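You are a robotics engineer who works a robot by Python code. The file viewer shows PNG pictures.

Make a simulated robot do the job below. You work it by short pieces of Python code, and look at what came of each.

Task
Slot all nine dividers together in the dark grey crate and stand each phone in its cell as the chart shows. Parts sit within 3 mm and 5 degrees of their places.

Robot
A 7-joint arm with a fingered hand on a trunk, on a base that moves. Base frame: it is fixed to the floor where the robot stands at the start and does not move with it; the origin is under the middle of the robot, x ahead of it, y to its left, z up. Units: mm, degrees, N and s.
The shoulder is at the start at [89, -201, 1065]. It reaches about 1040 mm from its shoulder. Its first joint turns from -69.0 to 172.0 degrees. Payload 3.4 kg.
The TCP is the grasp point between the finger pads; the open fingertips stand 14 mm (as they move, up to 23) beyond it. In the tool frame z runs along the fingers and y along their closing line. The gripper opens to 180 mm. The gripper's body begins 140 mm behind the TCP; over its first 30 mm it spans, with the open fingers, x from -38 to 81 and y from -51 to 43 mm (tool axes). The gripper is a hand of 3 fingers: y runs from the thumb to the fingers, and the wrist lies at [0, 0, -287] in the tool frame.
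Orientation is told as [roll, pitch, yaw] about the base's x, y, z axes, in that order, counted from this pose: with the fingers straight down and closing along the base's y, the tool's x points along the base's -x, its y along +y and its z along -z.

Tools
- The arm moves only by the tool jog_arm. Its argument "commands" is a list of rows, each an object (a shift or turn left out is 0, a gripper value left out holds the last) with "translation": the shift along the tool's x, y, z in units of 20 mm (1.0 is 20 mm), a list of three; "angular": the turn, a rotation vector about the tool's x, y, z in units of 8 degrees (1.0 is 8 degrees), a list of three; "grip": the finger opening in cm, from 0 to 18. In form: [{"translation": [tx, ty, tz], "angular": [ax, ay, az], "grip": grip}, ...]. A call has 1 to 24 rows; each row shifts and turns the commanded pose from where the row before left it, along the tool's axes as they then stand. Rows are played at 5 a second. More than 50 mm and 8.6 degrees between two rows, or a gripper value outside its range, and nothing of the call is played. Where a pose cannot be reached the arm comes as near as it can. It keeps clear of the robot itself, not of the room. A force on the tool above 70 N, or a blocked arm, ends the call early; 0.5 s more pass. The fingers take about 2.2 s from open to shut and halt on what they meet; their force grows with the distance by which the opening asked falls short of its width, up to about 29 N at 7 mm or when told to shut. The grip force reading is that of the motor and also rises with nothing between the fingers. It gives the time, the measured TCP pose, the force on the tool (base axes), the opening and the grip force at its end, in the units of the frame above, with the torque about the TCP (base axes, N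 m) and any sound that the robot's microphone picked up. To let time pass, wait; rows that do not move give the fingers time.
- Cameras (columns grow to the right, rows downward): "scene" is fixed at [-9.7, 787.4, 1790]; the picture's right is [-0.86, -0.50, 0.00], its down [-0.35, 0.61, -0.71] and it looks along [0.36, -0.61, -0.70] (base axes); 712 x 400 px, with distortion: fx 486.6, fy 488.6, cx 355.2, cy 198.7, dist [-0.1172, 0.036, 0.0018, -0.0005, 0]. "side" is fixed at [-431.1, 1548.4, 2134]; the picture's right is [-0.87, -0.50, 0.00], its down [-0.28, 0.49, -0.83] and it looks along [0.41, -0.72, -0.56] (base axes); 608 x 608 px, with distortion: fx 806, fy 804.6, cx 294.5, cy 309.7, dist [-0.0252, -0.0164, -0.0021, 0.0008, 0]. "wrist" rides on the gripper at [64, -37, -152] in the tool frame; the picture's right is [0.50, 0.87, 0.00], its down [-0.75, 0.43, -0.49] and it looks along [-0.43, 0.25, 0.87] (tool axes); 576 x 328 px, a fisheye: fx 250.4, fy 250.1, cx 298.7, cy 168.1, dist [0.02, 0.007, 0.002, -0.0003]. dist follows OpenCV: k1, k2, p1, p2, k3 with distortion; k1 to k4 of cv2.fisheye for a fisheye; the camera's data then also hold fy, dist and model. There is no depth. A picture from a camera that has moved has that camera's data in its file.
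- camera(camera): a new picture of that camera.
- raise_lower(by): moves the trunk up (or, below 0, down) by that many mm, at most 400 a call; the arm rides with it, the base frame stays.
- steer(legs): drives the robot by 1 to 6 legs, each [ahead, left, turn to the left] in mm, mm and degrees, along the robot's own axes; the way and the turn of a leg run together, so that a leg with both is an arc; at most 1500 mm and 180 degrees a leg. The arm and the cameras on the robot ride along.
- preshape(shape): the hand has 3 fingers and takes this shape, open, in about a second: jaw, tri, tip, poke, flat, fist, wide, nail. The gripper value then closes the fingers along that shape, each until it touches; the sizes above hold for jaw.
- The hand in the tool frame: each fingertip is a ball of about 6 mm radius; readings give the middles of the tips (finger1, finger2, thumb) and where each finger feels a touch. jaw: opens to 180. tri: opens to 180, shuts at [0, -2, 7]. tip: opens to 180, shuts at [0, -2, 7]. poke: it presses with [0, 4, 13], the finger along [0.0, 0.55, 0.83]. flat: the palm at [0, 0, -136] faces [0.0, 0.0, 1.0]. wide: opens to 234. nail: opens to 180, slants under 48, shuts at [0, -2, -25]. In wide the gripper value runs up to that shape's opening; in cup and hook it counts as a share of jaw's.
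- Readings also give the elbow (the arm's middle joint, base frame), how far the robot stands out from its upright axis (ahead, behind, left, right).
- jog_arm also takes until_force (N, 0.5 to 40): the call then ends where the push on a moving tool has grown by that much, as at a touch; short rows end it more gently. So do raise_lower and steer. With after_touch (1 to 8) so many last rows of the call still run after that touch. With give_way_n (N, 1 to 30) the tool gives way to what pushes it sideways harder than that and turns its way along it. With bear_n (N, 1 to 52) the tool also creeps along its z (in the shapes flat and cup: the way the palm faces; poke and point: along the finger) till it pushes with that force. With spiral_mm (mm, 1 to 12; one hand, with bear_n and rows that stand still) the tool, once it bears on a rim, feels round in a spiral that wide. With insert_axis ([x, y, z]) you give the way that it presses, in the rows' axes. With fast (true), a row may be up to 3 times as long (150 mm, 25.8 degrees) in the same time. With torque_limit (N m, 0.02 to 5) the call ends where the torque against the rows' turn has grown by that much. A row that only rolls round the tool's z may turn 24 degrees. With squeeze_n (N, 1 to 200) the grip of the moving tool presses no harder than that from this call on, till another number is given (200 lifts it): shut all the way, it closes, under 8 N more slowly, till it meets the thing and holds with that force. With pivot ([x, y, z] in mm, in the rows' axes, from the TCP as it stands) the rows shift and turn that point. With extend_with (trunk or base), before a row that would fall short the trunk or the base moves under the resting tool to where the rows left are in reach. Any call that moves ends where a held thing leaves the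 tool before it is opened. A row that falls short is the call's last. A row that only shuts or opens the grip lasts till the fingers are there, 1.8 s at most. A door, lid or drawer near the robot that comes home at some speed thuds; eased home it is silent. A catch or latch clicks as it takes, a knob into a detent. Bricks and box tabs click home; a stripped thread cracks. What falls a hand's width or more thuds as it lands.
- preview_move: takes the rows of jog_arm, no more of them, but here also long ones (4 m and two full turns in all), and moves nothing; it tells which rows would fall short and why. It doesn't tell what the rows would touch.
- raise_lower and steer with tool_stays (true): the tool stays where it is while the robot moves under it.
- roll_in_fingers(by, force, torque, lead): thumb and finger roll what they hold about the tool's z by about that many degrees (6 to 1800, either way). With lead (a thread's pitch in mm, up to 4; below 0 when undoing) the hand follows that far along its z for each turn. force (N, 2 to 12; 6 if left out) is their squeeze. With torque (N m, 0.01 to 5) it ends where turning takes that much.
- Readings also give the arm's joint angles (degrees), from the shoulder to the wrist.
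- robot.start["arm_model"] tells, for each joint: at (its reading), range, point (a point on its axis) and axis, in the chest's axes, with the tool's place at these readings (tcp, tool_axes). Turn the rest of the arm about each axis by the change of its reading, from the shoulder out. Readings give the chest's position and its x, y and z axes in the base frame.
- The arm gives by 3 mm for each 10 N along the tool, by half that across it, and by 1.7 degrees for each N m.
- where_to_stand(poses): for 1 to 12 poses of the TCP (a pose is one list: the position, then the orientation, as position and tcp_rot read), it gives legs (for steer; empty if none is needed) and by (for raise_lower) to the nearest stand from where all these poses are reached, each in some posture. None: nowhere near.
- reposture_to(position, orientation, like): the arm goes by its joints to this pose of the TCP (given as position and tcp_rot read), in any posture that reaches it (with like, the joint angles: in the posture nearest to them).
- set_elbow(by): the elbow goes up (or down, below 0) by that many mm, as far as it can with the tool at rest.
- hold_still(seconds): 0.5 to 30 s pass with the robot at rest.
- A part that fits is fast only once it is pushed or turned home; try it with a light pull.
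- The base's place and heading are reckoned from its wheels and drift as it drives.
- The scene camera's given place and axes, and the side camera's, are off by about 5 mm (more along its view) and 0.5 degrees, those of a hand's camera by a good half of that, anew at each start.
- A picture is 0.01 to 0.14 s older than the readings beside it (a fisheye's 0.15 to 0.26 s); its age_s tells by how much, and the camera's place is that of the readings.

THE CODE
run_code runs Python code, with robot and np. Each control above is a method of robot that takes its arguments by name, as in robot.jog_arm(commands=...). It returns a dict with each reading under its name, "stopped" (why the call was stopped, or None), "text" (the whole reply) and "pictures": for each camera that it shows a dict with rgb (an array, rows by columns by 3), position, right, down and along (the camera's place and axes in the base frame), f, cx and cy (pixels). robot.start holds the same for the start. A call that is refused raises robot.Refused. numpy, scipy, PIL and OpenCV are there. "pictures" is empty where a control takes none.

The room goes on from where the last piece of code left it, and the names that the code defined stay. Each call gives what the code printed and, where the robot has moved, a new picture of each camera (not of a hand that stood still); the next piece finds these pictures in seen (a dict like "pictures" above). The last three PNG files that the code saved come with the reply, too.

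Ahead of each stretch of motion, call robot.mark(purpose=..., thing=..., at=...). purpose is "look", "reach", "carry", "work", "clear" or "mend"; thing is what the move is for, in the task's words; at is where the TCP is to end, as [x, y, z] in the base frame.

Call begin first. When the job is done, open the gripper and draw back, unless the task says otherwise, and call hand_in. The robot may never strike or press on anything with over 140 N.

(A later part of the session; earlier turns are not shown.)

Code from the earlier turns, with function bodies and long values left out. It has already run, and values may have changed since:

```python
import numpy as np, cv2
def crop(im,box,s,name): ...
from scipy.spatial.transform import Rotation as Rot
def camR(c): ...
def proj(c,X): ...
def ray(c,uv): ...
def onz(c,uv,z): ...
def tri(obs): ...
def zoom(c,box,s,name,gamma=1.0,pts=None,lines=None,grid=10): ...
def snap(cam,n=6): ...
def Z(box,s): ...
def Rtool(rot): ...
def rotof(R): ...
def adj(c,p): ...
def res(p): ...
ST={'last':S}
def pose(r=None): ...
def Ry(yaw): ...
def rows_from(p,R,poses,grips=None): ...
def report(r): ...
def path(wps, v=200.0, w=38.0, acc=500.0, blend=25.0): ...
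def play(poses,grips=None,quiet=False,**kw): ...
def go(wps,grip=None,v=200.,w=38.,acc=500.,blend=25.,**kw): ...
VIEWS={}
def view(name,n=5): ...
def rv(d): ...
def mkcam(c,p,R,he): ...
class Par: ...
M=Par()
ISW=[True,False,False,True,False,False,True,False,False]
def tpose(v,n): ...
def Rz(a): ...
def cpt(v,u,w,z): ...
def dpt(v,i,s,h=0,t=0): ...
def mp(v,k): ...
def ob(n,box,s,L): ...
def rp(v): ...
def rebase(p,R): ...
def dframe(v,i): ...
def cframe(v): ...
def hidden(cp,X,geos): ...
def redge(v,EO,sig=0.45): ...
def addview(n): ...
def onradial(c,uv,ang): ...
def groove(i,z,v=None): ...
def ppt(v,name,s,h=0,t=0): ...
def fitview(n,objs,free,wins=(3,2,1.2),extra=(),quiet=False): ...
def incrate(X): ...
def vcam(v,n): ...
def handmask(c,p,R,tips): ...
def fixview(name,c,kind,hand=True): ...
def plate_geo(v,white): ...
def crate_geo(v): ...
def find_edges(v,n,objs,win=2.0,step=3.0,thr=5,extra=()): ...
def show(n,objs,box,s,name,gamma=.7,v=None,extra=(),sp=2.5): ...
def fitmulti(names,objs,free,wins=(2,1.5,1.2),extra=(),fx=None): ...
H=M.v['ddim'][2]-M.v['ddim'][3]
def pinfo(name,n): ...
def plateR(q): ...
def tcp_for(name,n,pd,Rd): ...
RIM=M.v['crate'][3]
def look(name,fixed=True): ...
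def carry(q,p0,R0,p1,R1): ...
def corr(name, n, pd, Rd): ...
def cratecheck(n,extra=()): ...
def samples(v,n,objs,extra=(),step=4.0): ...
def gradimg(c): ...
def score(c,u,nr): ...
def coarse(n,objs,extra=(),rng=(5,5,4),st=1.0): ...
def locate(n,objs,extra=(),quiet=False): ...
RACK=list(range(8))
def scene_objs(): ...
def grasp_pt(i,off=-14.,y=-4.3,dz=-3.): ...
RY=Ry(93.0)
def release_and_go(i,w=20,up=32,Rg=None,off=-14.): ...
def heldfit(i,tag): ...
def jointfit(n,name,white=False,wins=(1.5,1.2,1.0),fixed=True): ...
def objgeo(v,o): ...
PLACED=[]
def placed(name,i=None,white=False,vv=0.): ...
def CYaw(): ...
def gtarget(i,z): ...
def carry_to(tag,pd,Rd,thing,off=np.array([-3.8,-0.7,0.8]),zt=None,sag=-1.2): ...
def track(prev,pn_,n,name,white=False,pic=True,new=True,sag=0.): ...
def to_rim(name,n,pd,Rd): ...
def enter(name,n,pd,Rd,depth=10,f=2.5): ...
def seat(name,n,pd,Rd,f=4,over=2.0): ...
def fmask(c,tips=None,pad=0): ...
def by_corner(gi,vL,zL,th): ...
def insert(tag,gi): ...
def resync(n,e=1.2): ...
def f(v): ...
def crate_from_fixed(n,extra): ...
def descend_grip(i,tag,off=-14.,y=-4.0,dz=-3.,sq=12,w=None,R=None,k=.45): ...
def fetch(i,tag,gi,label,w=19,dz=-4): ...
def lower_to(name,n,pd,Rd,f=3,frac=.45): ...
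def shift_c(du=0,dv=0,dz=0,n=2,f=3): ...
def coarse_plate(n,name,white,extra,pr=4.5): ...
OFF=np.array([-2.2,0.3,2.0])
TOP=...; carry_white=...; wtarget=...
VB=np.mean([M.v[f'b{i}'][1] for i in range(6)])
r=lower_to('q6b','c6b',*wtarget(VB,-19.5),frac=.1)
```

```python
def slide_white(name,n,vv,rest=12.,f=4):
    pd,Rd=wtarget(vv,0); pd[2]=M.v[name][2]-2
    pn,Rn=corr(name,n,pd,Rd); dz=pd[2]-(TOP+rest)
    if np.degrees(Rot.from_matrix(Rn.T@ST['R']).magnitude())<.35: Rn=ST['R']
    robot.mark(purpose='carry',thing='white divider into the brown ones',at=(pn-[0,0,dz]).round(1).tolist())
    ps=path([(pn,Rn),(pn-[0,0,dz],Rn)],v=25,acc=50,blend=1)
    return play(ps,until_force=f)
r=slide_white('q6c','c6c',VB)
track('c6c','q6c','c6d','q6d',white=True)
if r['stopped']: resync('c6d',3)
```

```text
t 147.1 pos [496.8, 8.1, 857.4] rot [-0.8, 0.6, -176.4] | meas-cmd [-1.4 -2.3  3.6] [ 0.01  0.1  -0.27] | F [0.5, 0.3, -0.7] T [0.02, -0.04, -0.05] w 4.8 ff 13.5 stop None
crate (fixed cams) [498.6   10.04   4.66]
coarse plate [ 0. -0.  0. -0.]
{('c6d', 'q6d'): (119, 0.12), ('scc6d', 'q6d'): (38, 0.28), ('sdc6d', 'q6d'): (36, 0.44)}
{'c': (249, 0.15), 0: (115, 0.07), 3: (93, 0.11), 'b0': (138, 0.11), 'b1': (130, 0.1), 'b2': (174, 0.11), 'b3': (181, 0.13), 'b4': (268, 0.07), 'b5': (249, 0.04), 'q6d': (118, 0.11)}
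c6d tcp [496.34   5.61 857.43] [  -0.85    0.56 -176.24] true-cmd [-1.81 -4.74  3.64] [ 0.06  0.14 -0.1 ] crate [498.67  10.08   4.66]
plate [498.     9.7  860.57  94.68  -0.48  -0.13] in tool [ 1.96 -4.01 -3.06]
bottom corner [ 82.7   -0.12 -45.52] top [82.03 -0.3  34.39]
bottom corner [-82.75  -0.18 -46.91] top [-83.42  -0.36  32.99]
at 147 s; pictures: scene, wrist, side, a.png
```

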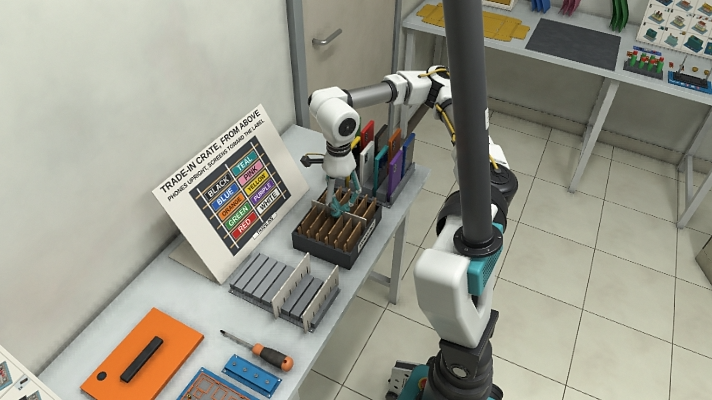

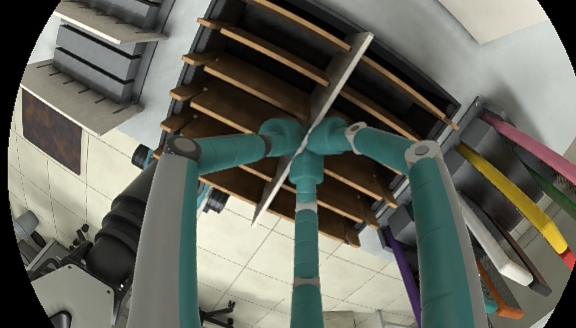

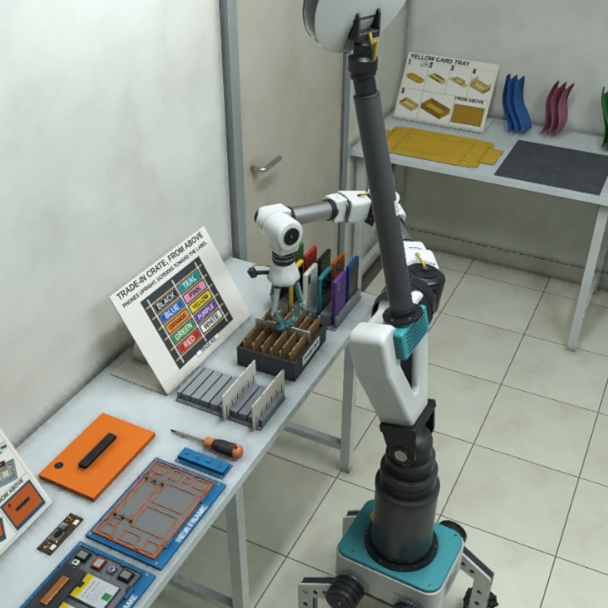

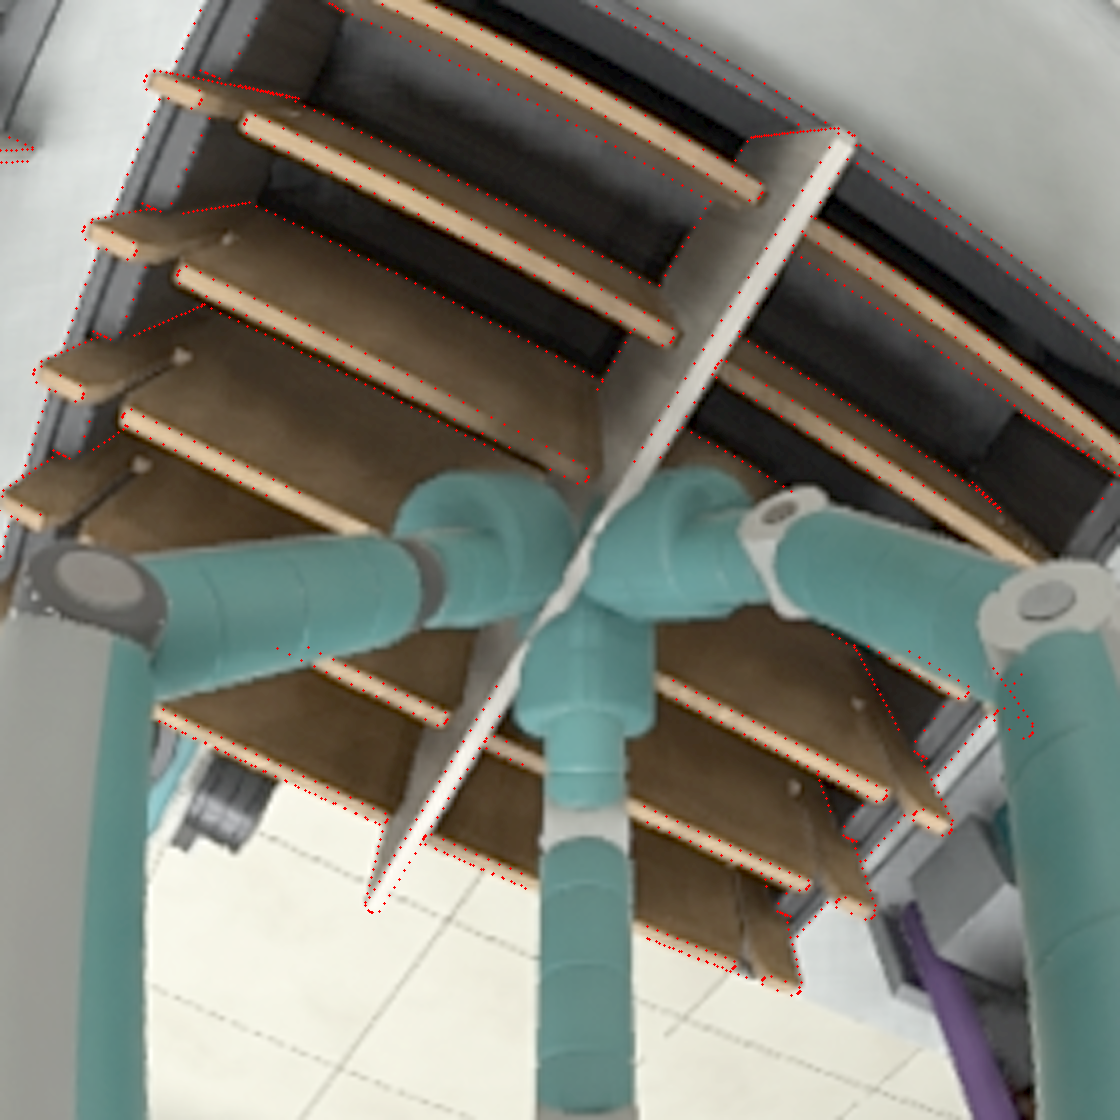

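```python
def release_white():
    p,R=ST['p'].copy(),ST['R']
    robot.mark(purpose='clear',thing='white divider',at=(p+[0,0,18]).round(1).tolist())
    return play([(p+[0,0,z],R) for z in(1.0,2.5,3.5,6,12,17,18)],[11.5]*7)
def fit_white(n,name,vv,z0=None):
    look(n); crate_from_fixed(n,scene_objs()[1:]); locate(n,scene_objs(),quiet=True)
    M.add(name,[0,vv,21.7,90,0,0],np.array([.7,1,10,.4,2,.5])); ob_=[('in',name,True)]; best=[]
    for z in np.arange(20.7,37,1.0):
        for du in(-.7,0,.7):
            for dv in(-.7,0,.7):
                M.v[name][:3]=[du,vv+dv,z]; s=0
                for nn in(n,'sc'+n):
                    X,nr,cam=samples(M.v,nn,ob_,scene_objs(),step=3); s+=score(VIEWS[nn],proj(cam,X),nr)
                best.append((s,[du,vv+dv,z]))
    M.v[name][:3]=max(best)[1]
    fitmulti([n,'sc'+n],ob_,[name],wins=(1.5,1.2),extra=scene_objs()); print(name,M.v[name].round(2),M.sd[name].round(2))
    show(n,scene_objs()+ob_,(160,0,440,280),4,'a.png',.6); zoom(VIEWS['sc'+n],(285,165,395,275),9,'b.png',0.7)
r=release_white()
fit_white('r6','wm',VB)
```

```text
t 149.5 pos [496.1, 8.0, 872.4] rot [-0.8, 0.6, -176.4] | meas-cmd [-2.1 -2.4  0.6] [ 0.01  0.1  -0.27] | F [0.0, 0.8, -0.8] T [0.01, 0.03, 0.0] w 12.8 ff 0.0 stop None
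crate (fixed cams) [498.69  10.     4.68]
{('r6', 'wm'): (137, 0.11), ('scr6', 'wm'): (45, 0.28)}
wm [-0.28 -0.5  22.02 90.   -0.17  0.1 ] [0.24 0.09 0.43 0.08 0.36 0.1 ]
at 150 s; pictures: scene, wrist, side, a.png, b.png
```

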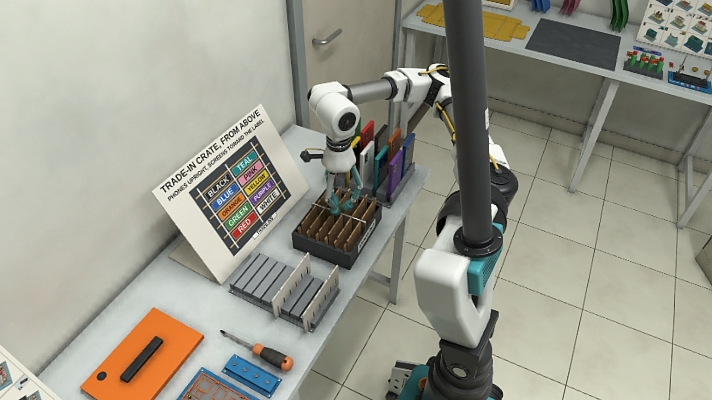

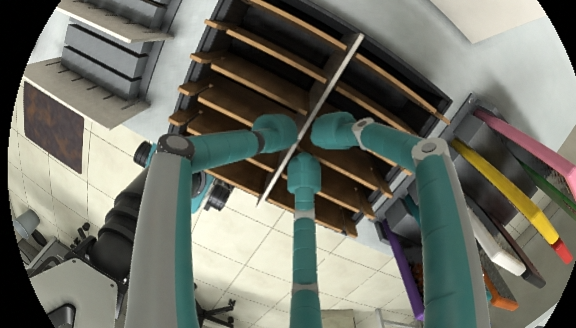

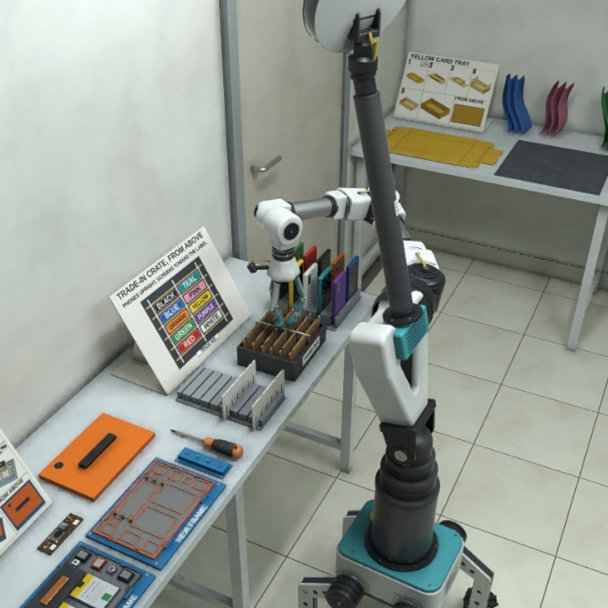

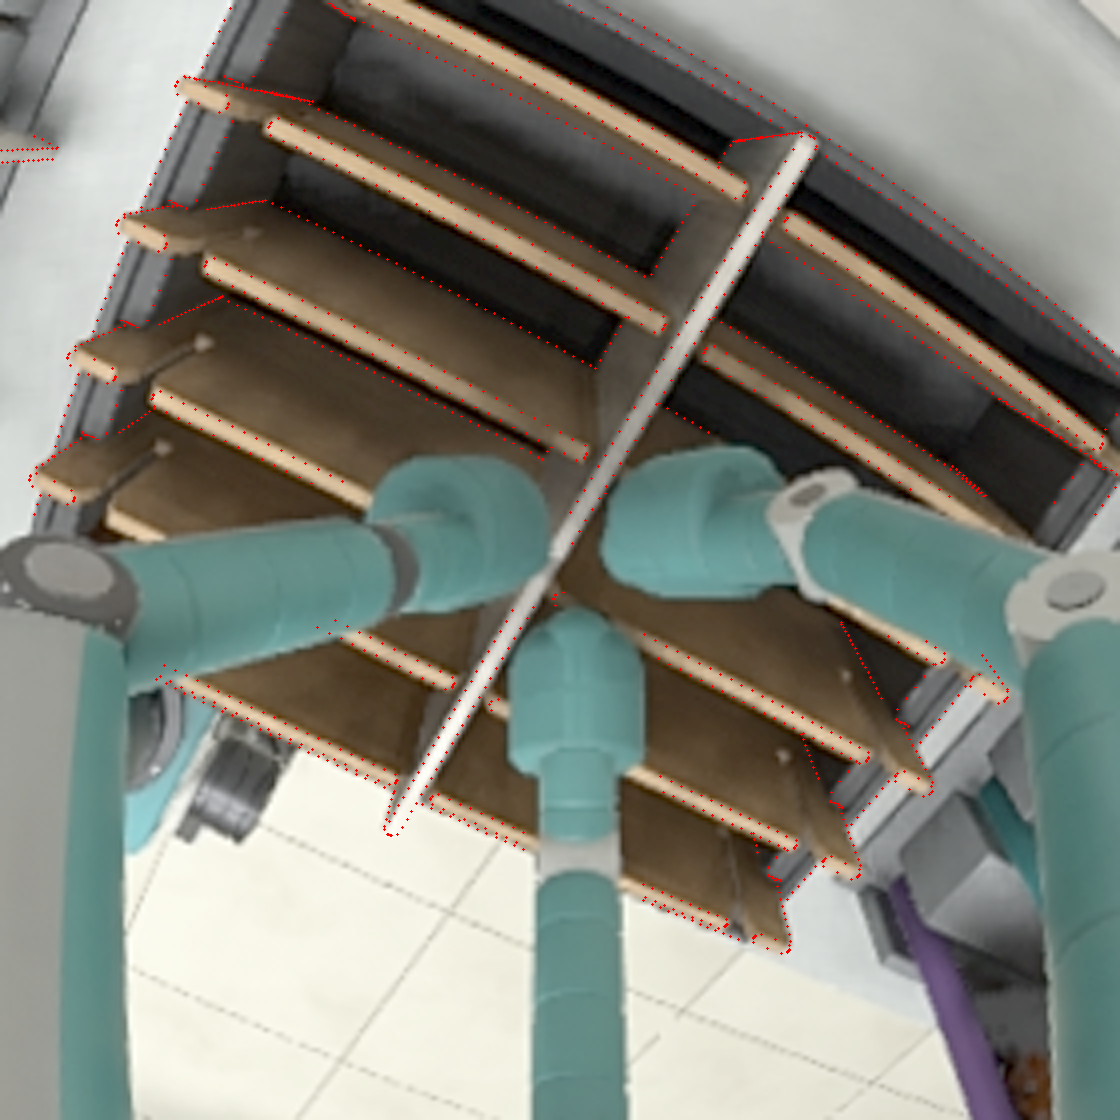

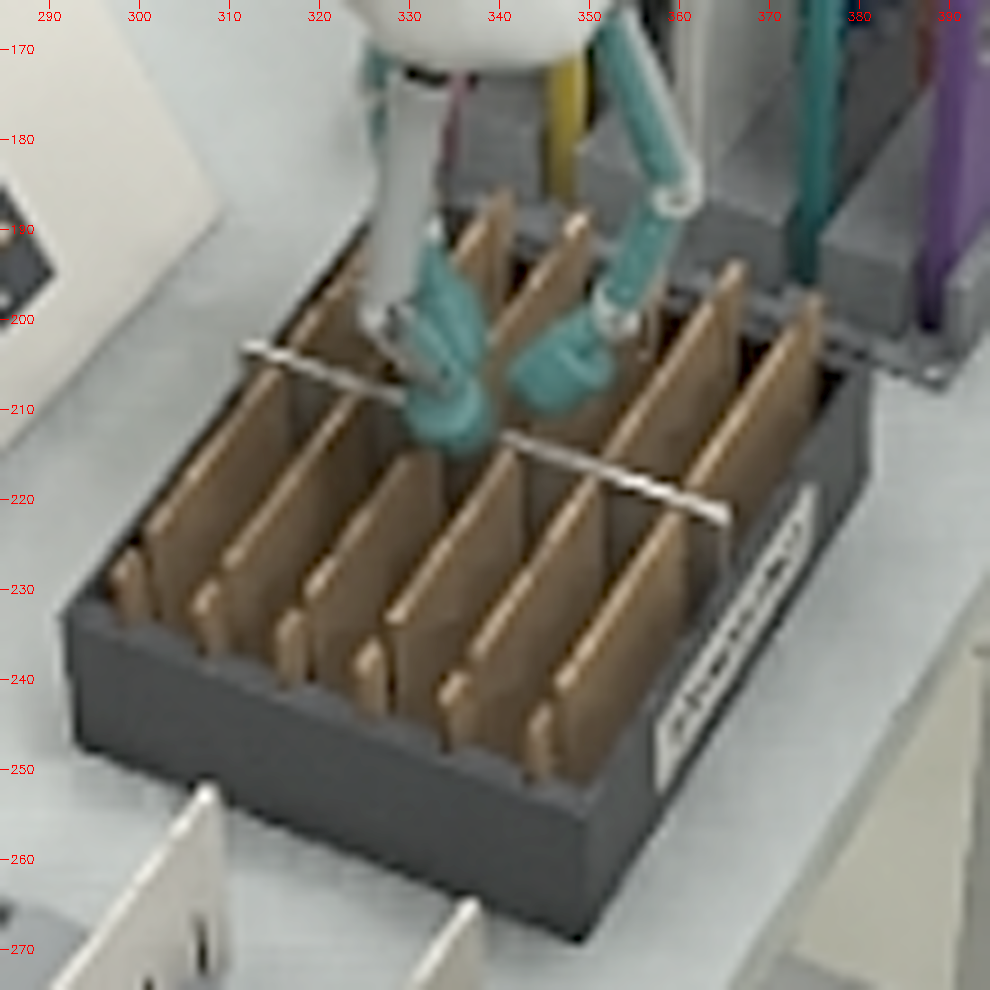

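```python
M.add('wm',M.v['wm'],np.array([.5,.5,.5,.15,.1,.4])); M.pr['wm']=(np.array([0,VB,21.7,90,0,0]),M.pr['wm'][1]); PLACED.append(('in','wm',True))
for i in range(6): M.pr[f'b{i}'][0][2]=21.7
def go_rack(i,w=20):
    g=grasp_pt(i,0.); p=ST['p']
    robot.mark(purpose='reach',thing='next white divider',at=g.round(1).tolist())
    g=g-OFF
    return go([([p[0],p[1]+6,886],ST['R']),([g[0],g[1]-8,886],RY),([g[0],g[1],870],RY)],grip=w,v=200,acc=400,blend=14)
def fetch_white(i,tag,vv,label):
    go_rack(i); look('a'+tag,False); locate('a'+tag,scene_objs())
    r=descend_grip(i,tag,off=1.0,dz=-2.0,sq=14,k=.9)
    if r['stopped']: return
    heldfit(i,tag)
    r=carry_white(tag,vv,label,off=np.array([-1.2,-4.7,3.7]))
    track('h'+tag,'q'+tag,'c'+tag+'a','q'+tag+'a',white=True)
SV=M.v['ddim'][4]
fetch_white(3,'3',VB-SV,'white divider 2')
```

```text
t 153.2 pos [481.6, 245.0, 871.5] rot [0.1, 0.2, 93.1] | meas-cmd [-1.9 -2.8  1.5] [-0.21  0.09  0.1 ] | F [-0.7, -0.2, -0.4] T [-0.02, -0.06, -0.03] w 21.8 ff 0.1 stop None
edges {"('crate',)": 112, "('d', 0)": 130, "('d', 3)": 132, "('in', 'b0', False)": 40, "('in', 'b1', False)": 21} rms 0.23 med 0.15
a3 tcp [480.98 246.51 872.45] [ 0.09  0.19 93.26] true-cmd [-2.53 -1.26  2.45] [-0.2   0.08  0.25] true-meas [-0.62  1.51  0.95]
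t 155.1 pos [482.1, 250.6, 846.7] rot [0.1, 0.2, 93.1] | meas-cmd [-1.7  0.3  3.3] [-0.21  0.09  0.1 ] | F [0.3, 0.3, -0.4] T [0.01, -0.02, -0.01] w 21.8 ff 0.1 stop None
edges {"('crate',)": 93, "('d', 0)": 135, "('d', 3)": 140, "('in', 'b0', False)": 39, "('in', 'b1', False)": 16} rms 0.27 med 0.16
g3 tcp [482.11 251.83 845.87] [ 0.01  0.22 93.34] true-cmd [-1.72  1.49  2.43] [-0.22 -0.    0.34] true-meas [ 0.01  1.23 -0.83]
shift [-0.05  0.    0.  ]
t 157.0 pos [482.1, 250.5, 846.5] rot [0.1, 0.1, 93.1] | meas-cmd [-1.7  0.2  3.1] [-0.11  0.09  0.1 ] | F [0.3, -0.2, 0.0] T [-0.02, -0.02, 0.0] w 5.0 ff 14.1 stop None
[[5.0, 2.9, 5.4], [-3.0, 2.7, 6.2], [-0.5, -7.2, 5.8]] [None, [-0.3, 1.3, 5.6], [0.4, -4.2, 5.6]]
edges {"('crate',)": 95, "('d', 0)": 129, "('in', 'b0', False)": 40, "('in', 'b1', False)": 18} rms 0.28 med 0.15
h3 tcp [482.34 251.91 844.64] [ 0.09  0.22 93.39] true-cmd [-1.49  1.57  1.21] [-0.22  0.08  0.39] true-meas [ 0.24  1.41 -1.86]
edges {"('p', 'q3', True)": 120} rms 0.21 med 0.14
plate [486.65 248.48 846.83   3.2    0.03   0.51] in tool [ 3.69 -4.09 -2.18]
t 161.6 pos [503.0, -76.7, 940.1] rot [0.0, 0.2, -175.7] | meas-cmd [-0.6 -1.6  3.5] [-0.18 -0.22 -0.18] | F [-0.3, 0.1, 0.3] T [-0.01, -0.04, 0.01] w 5.0 ff 13.5 stop None
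[[5.0, 2.9, 5.4], [-3.0, 2.7, 6.2], [-0.5, -7.2, 5.8]] [None, None, [0.4, -4.0, 5.5]]
crate (fixed cams) [498.63   9.98   4.66]
coarse plate [ 0. -0.  0. -0.]
{('c3a', 'q3a'): (156, 0.14), ('scc3a', 'q3a'): (85, 0.21), ('sdc3a', 'q3a'): (84, 0.43)}
{'c': (185, 0.15), 0: (80, 0.14), 'b0': (88, 0.08), 'b1': (171, 0.08), 'b2': (208, 0.08), 'b3': (219, 0.07), 'b4': (184, 0.05), 'b5': (111, 0.05), 'wm': (120, 0.07), 'q3a': (157, 0.15)}
c3a tcp [502.46 -80.74 940.16] [  -0.08    0.07 -175.6 ] true-cmd [-1.1  -5.6   3.57] [-0.12 -0.08 -0.08] crate [498.47   9.88   4.6 ]
plate [506.07 -76.18 942.48  94.11   0.2    0.35] in tool [ 3.94 -4.28 -2.31]
bottom corner [ 83.11 -87.59  35.4 ] top [ 83.4  -87.11 115.3 ]
bottom corner [-82.33 -86.17  35.98] top [-82.05 -85.69 115.89]
at 162 s; pictures: scene, wrist, side, a.png
```

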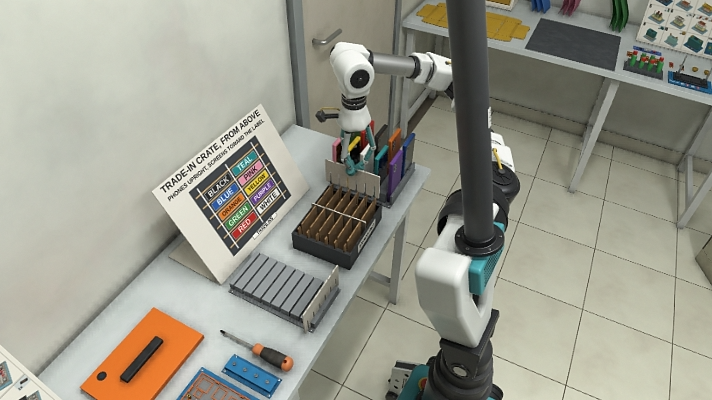

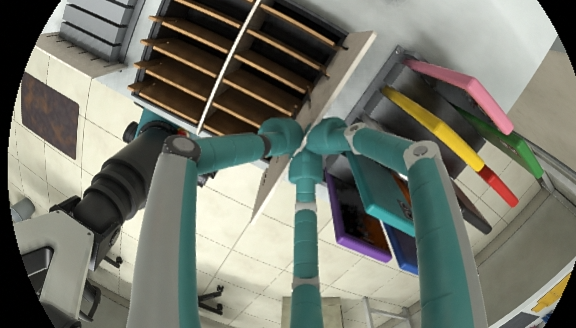

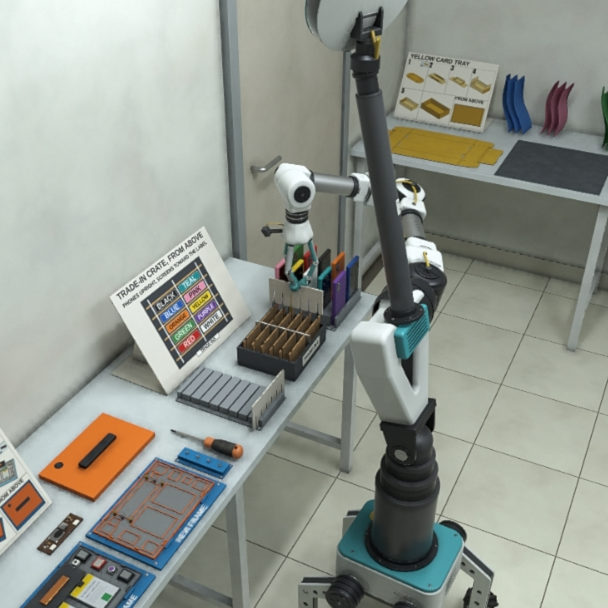

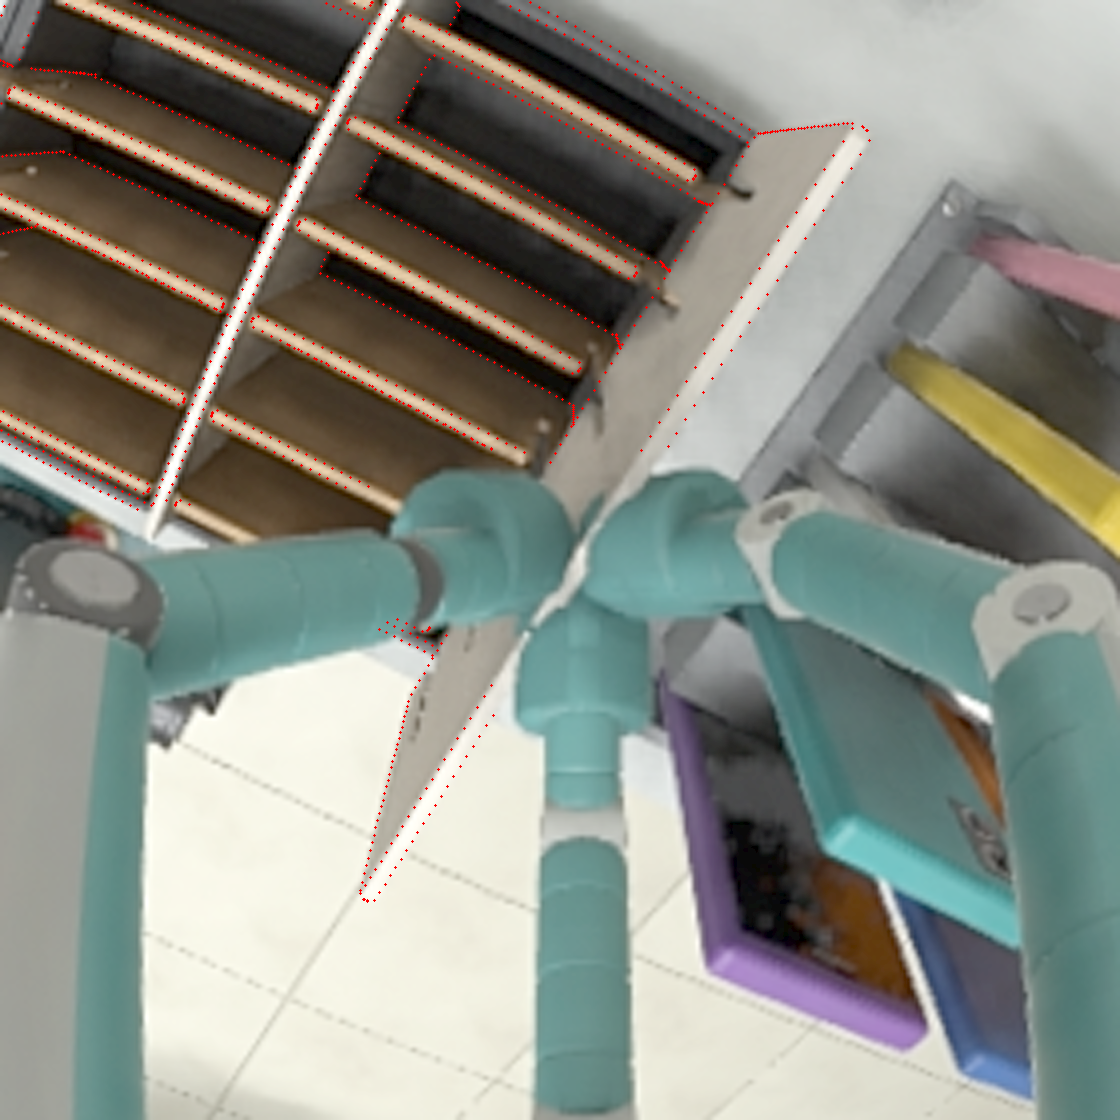

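```python
def insert_white(tag,vv):
    T=lambda k:('q'+tag+k,'c'+tag+k)
    r=lower_to(*T('a'),*wtarget(vv,-19.0),frac=.2)
    track(T('a')[1],T('a')[0],T('b')[1],T('b')[0],white=True,pic=False)
    if r['stopped']: resync(T('b')[1],3.6); return False
    c=incrate(ppt(M.v,T('b')[0],0,H)); print('bottom centre',c)
    if abs(c[0]+.2)>0.8 or abs(c[1]-vv)>1.5: print('needs a trim'); return False
    r=slide_white(*T('b'),vv)
    track(T('b')[1],T('b')[0],T('c')[1],T('c')[0],white=True)
    if r['stopped']: resync(T('c')[1],3.6); return False
    return True
VB=np.mean([M.v[f'b{i}'][1] for i in range(6)]); print(VB)
ok=insert_white('3',VB-SV)
```

```text
-0.060097877323649525
t 164.1 pos [502.1, -76.8, 905.6] rot [-0.6, 0.2, -175.0] | meas-cmd [-0.8 -2.3  2. ] [0.05 0.01 0.03] | F [0.3, 0.3, -0.8] T [0.0, 0.03, 0.02] w 4.9 ff 13.8 stop None
crate (fixed cams) [498.71   9.93   4.73]
coarse plate [ 0. -0.  0. -0.]
{('c3b', 'q3b'): (152, 0.15), ('scc3b', 'q3b'): (68, 0.3), ('sdc3b', 'q3b'): (67, 0.51)}
{'c': (161, 0.21), 0: (76, 0.19), 'b0': (104, 0.14), 'b1': (120, 0.08), 'b2': (207, 0.07), 'b3': (249, 0.08), 'b4': (180, 0.05), 'b5': (90, 0.04), 'wm': (106, 0.08), 'q3b': (148, 0.13)}
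c3b tcp [500.92 -79.76 906.61] [  -0.59   -0.14 -174.91] true-cmd [-1.96 -5.27  3.06] [0.01 0.35 0.12] crate [498.57   9.92   4.55]
plate [504.81 -75.28 908.11  94.65   0.16   0.02] in tool [ 4.27 -4.14 -1.46]
bottom corner [ 81.95 -85.31   1.08] top [ 82.18 -85.27  80.99]
bottom corner [-83.5  -85.6    1.56] top [-83.27 -85.57  81.46]
bottom centre [ -0.77 -85.46   1.32]
t 167.4 pos [503.1, -76.4, 859.5] rot [-0.6, 0.2, -175.0] | meas-cmd [-0.3 -1.7  3.5] [0.05 0.01 0.03] | F [0.0, -1.0, -0.3] T [-0.02, -0.01, 0.04] w 4.9 ff 13.5 stop None
crate (fixed cams) [498.78   9.93   4.76]
coarse plate [ 0.   -0.    0.75 -0.7 ]
{('c3c', 'q3c'): (118, 0.11), ('scc3c', 'q3c'): (41, 0.27), ('sdc3c', 'q3c'): (43, 0.26)}
{'c': (165, 0.14), 0: (51, 0.15), 'b0': (166, 0.09), 'b1': (139, 0.08), 'b2': (204, 0.08), 'b3': (272, 0.07), 'b4': (211, 0.06), 'b5': (110, 0.06), 'wm': (85, 0.07), 'q3c': (118, 0.11)}
c3c tcp [502.44 -79.78 859.04] [  -0.66    0.04 -174.9 ] true-cmd [-1.   -5.09  3.01] [0.09 0.17 0.13] crate [498.54   9.89   4.6 ]
plate [506.28 -75.43 860.43  94.69   0.43  -0.42] in tool [ 4.21 -4.01 -1.34]
bottom corner [ 83.   -84.94 -46.98] top [ 83.6  -85.52  32.92]
bottom corner [-82.45 -85.22 -45.73] top [-81.85 -85.8   34.17]
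at 167 s; pictures: scene, wrist, side, a.png
```

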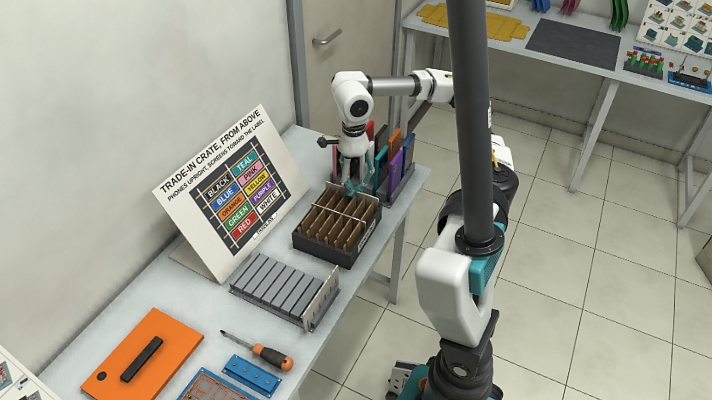

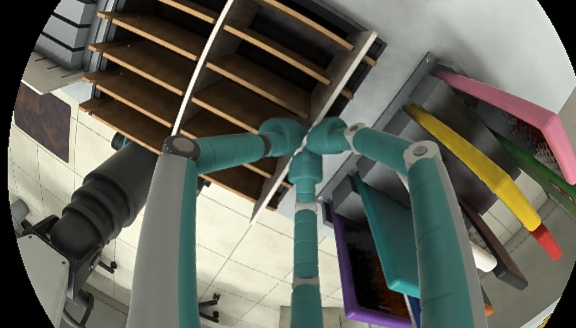

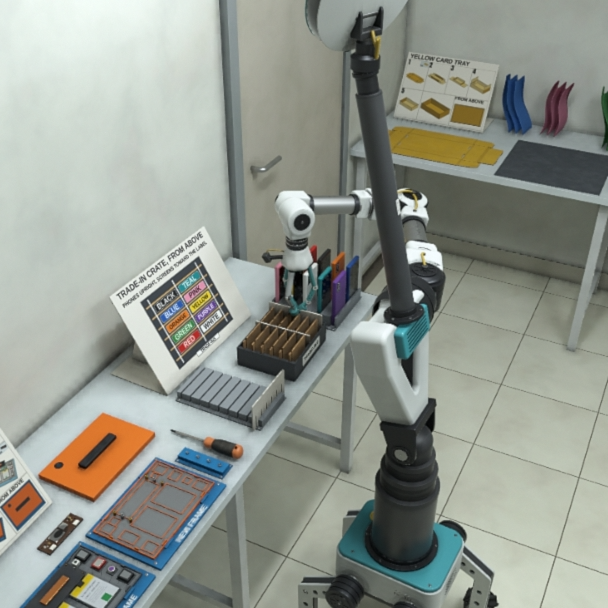

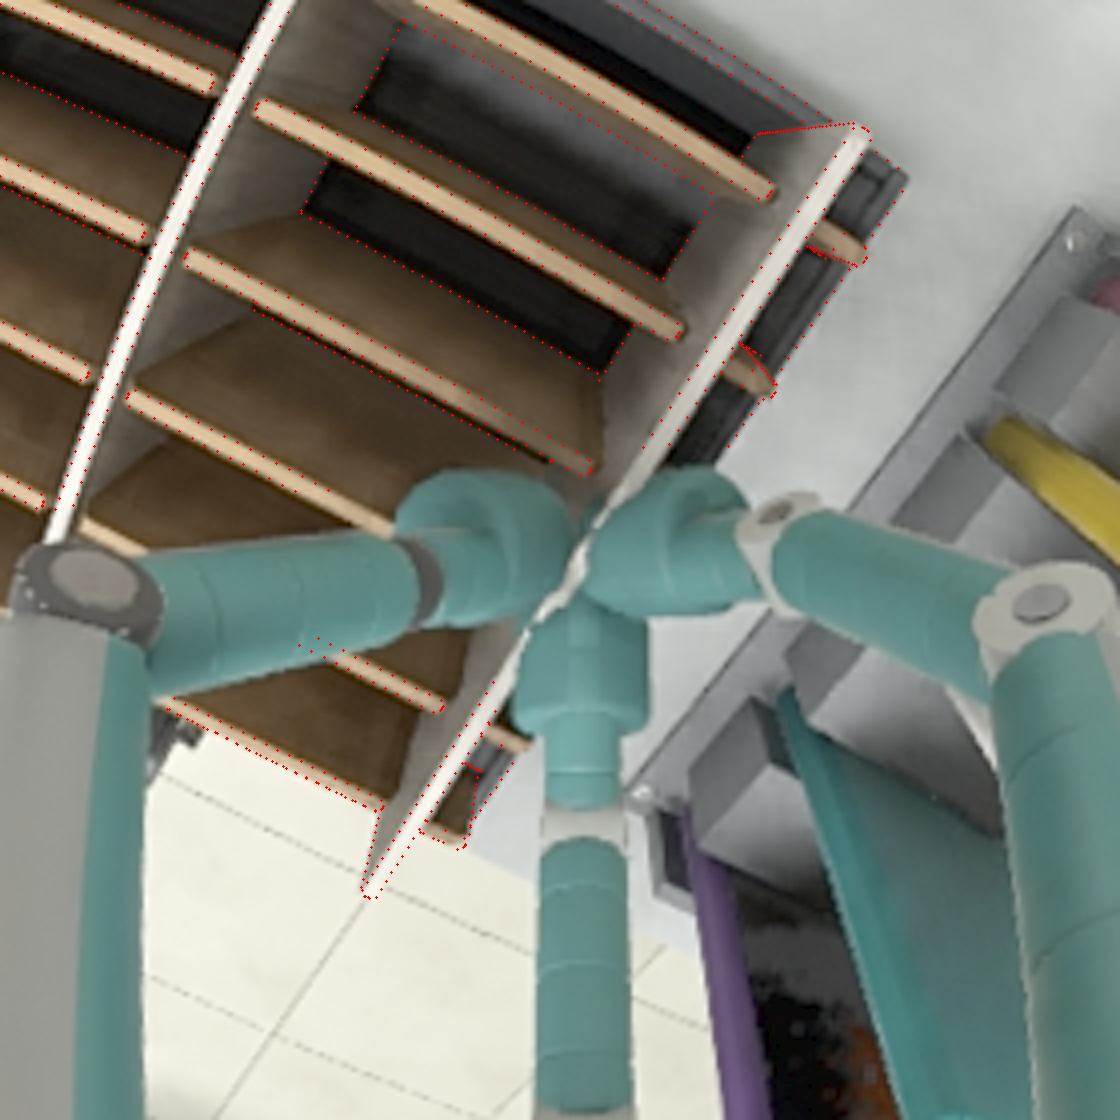

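```python
r=release_white()
fit_white('r3','wr',VB-SV)
```

```text
t 169.0 pos [501.7, -74.3, 876.9] rot [-0.7, 0.2, -175.0] | meas-cmd [-1.7  0.4  2.9] [0.15 0.02 0.03] | F [-0.3, 0.2, -0.3] T [0.0, 0.02, 0.02] w 11.4 ff 0.1 stop None
crate (fixed cams) [498.83  10.04   4.8 ]
{('r3', 'wr'): (127, 0.09), ('scr3', 'wr'): (42, 0.31)}
wr [ -0.07 -86.01  21.04  90.01  -0.53  -0.2 ] [0.25 0.1  0.46 0.09 0.41 0.1 ]
at 169 s; pictures: scene, wrist, side, a.png, b.png
```

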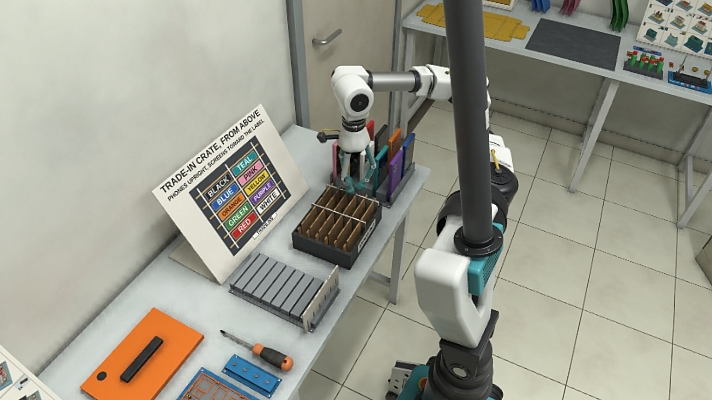

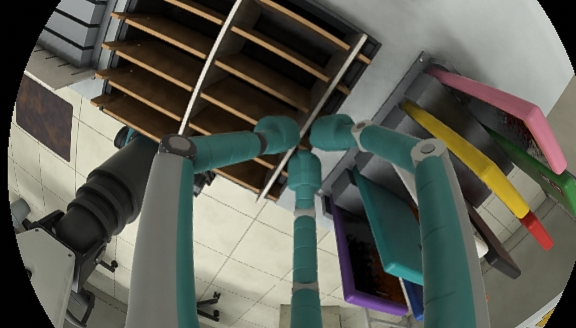

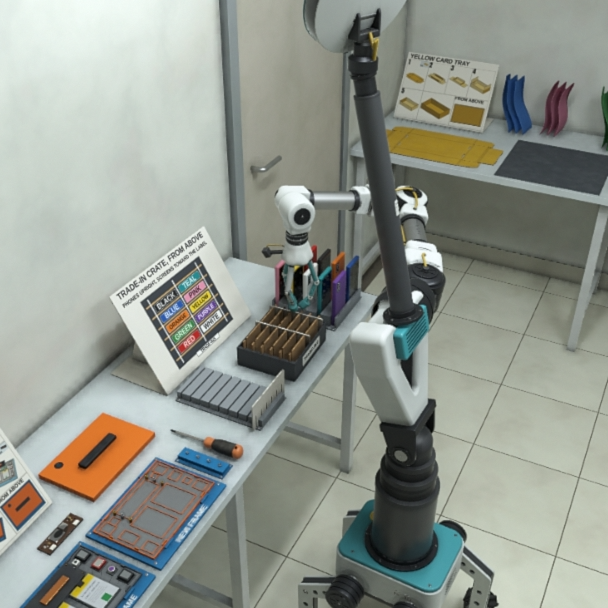

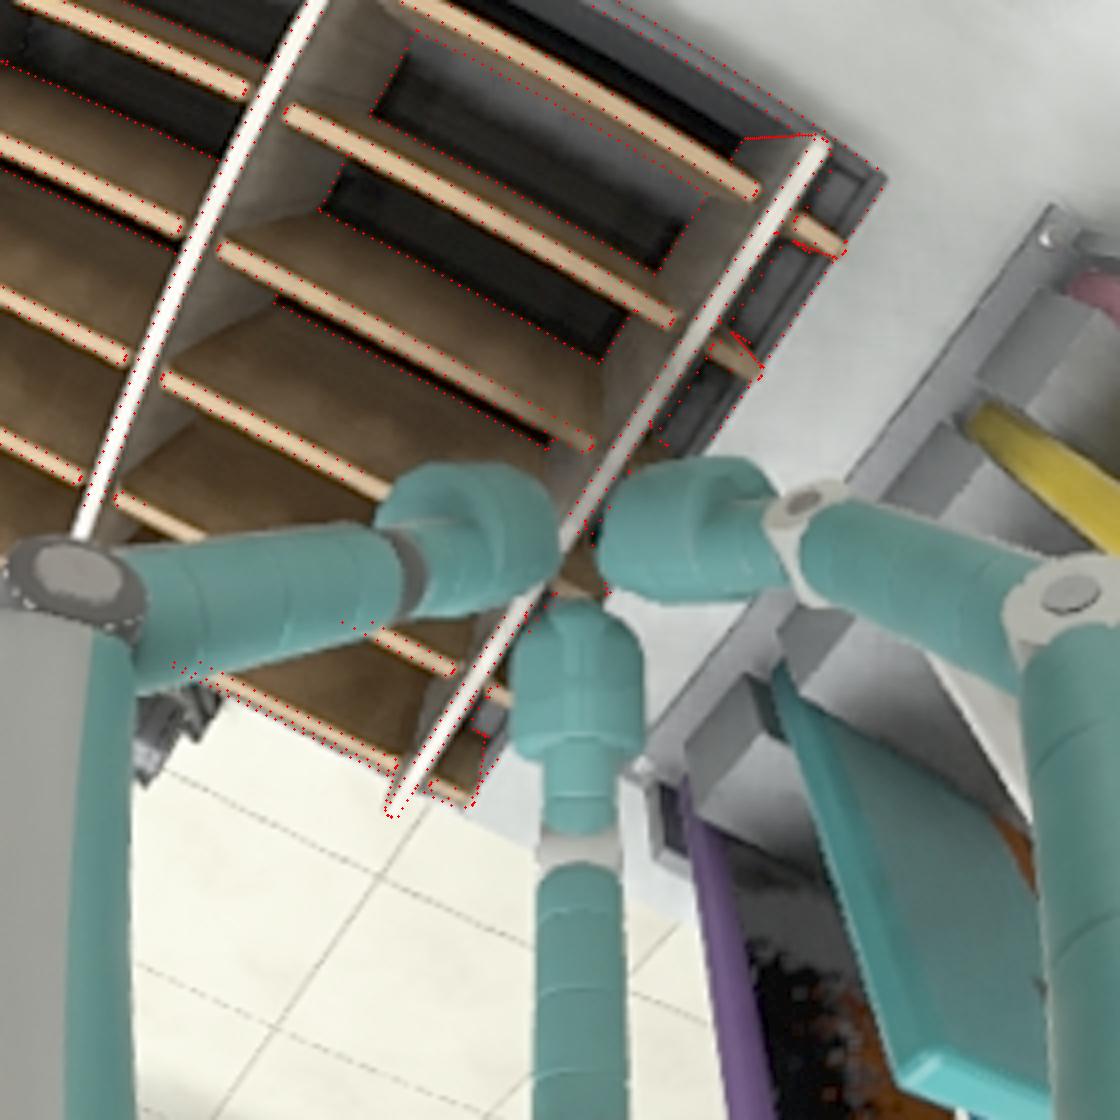

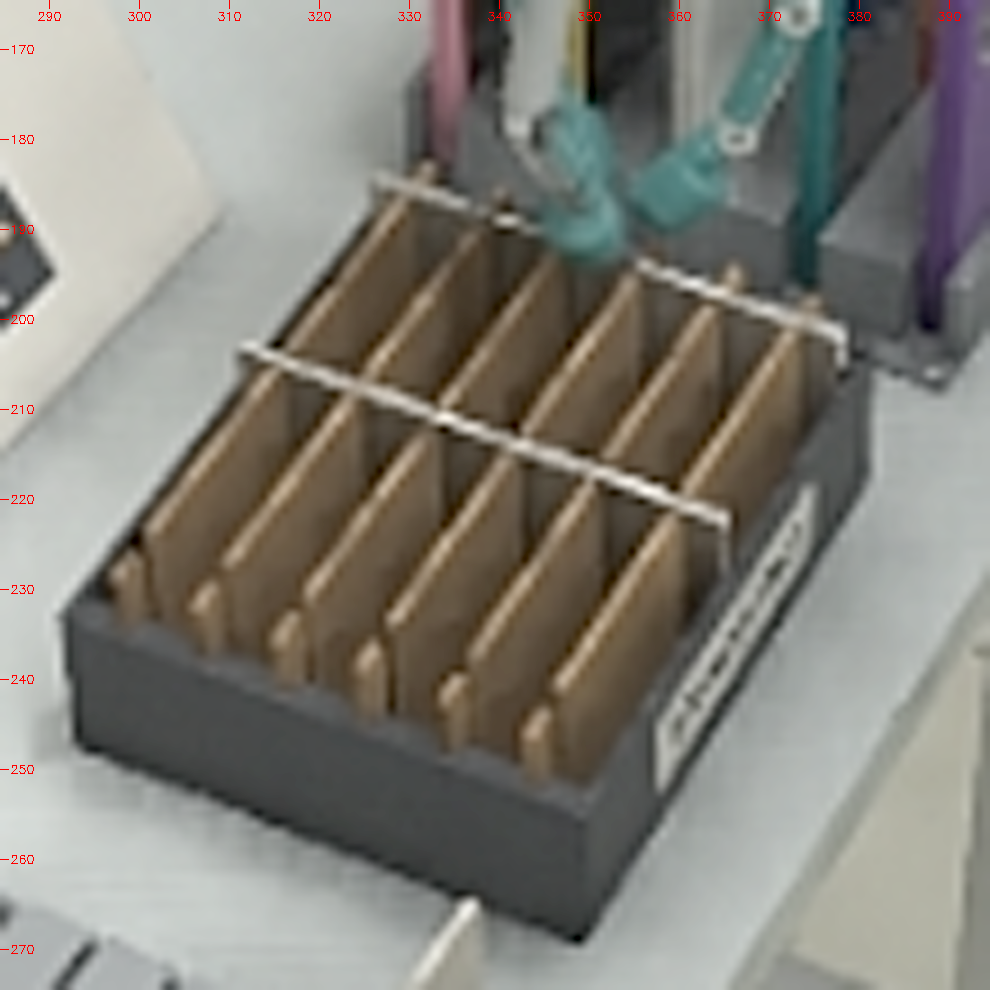

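```python
M.pr['wr']=(np.array([0,VB-SV,21.7,90,0,0]),M.pr['wm'][1]); PLACED.append(('in','wr',True))
def heldfit(i,tag):
    look('h'+tag,False); RACK.remove(i); name='q'+tag; n='h'+tag
    M.add(name,np.r_[dpt(M.v,i,0),M.v[f'd{i}'][2],0,0],5)
    pg,Rg=tpose(M.v,'g'+tag); pe=pg+VIEWS[n]['cp']-VIEWS['g'+tag]['cp']+[0,0,-1.2]
    M.v['v'+n]=np.r_[pe-VIEWS[n]['mp'],M.v['vg'+tag][3:]]
    p,R=tpose(M.v,n); M.pr[name]=(M.v[name].copy(),np.array([5,2,1,3,.1,5]))
    fitview(n,[('p',name,ISW[i])],[name],wins=(3,2,1.2),extra=scene_objs())
    print('plate',M.v[name].round(2),'in tool',((M.v[name][:3]-p)@R).round(2))
go_rack(0); look('a0',False); locate('a0',scene_objs())
show('a0',scene_objs(),(100,0,500,300),3,'a.png',.6)
```

```text
t 172.9 pos [397.9, 241.8, 873.0] rot [0.2, 0.1, 93.2] | meas-cmd [-1.1 -1.6  3. ] [-0.11  0.19  0.2 ] | F [0.3, -0.4, -0.7] T [0.02, -0.01, 0.01] w 20.5 ff 0.0 stop None
edges {"('d', 0)": 135} rms 0.35 med 0.22
a0 tcp [395.52 244.34 872.84] [ 0.44 -0.05 93.29] true-cmd [-3.47  0.92  2.84] [0.03 0.44 0.29] true-meas [-2.38  2.54 -0.16]
at 173 s; pictures: scene, wrist, side, a.png
```

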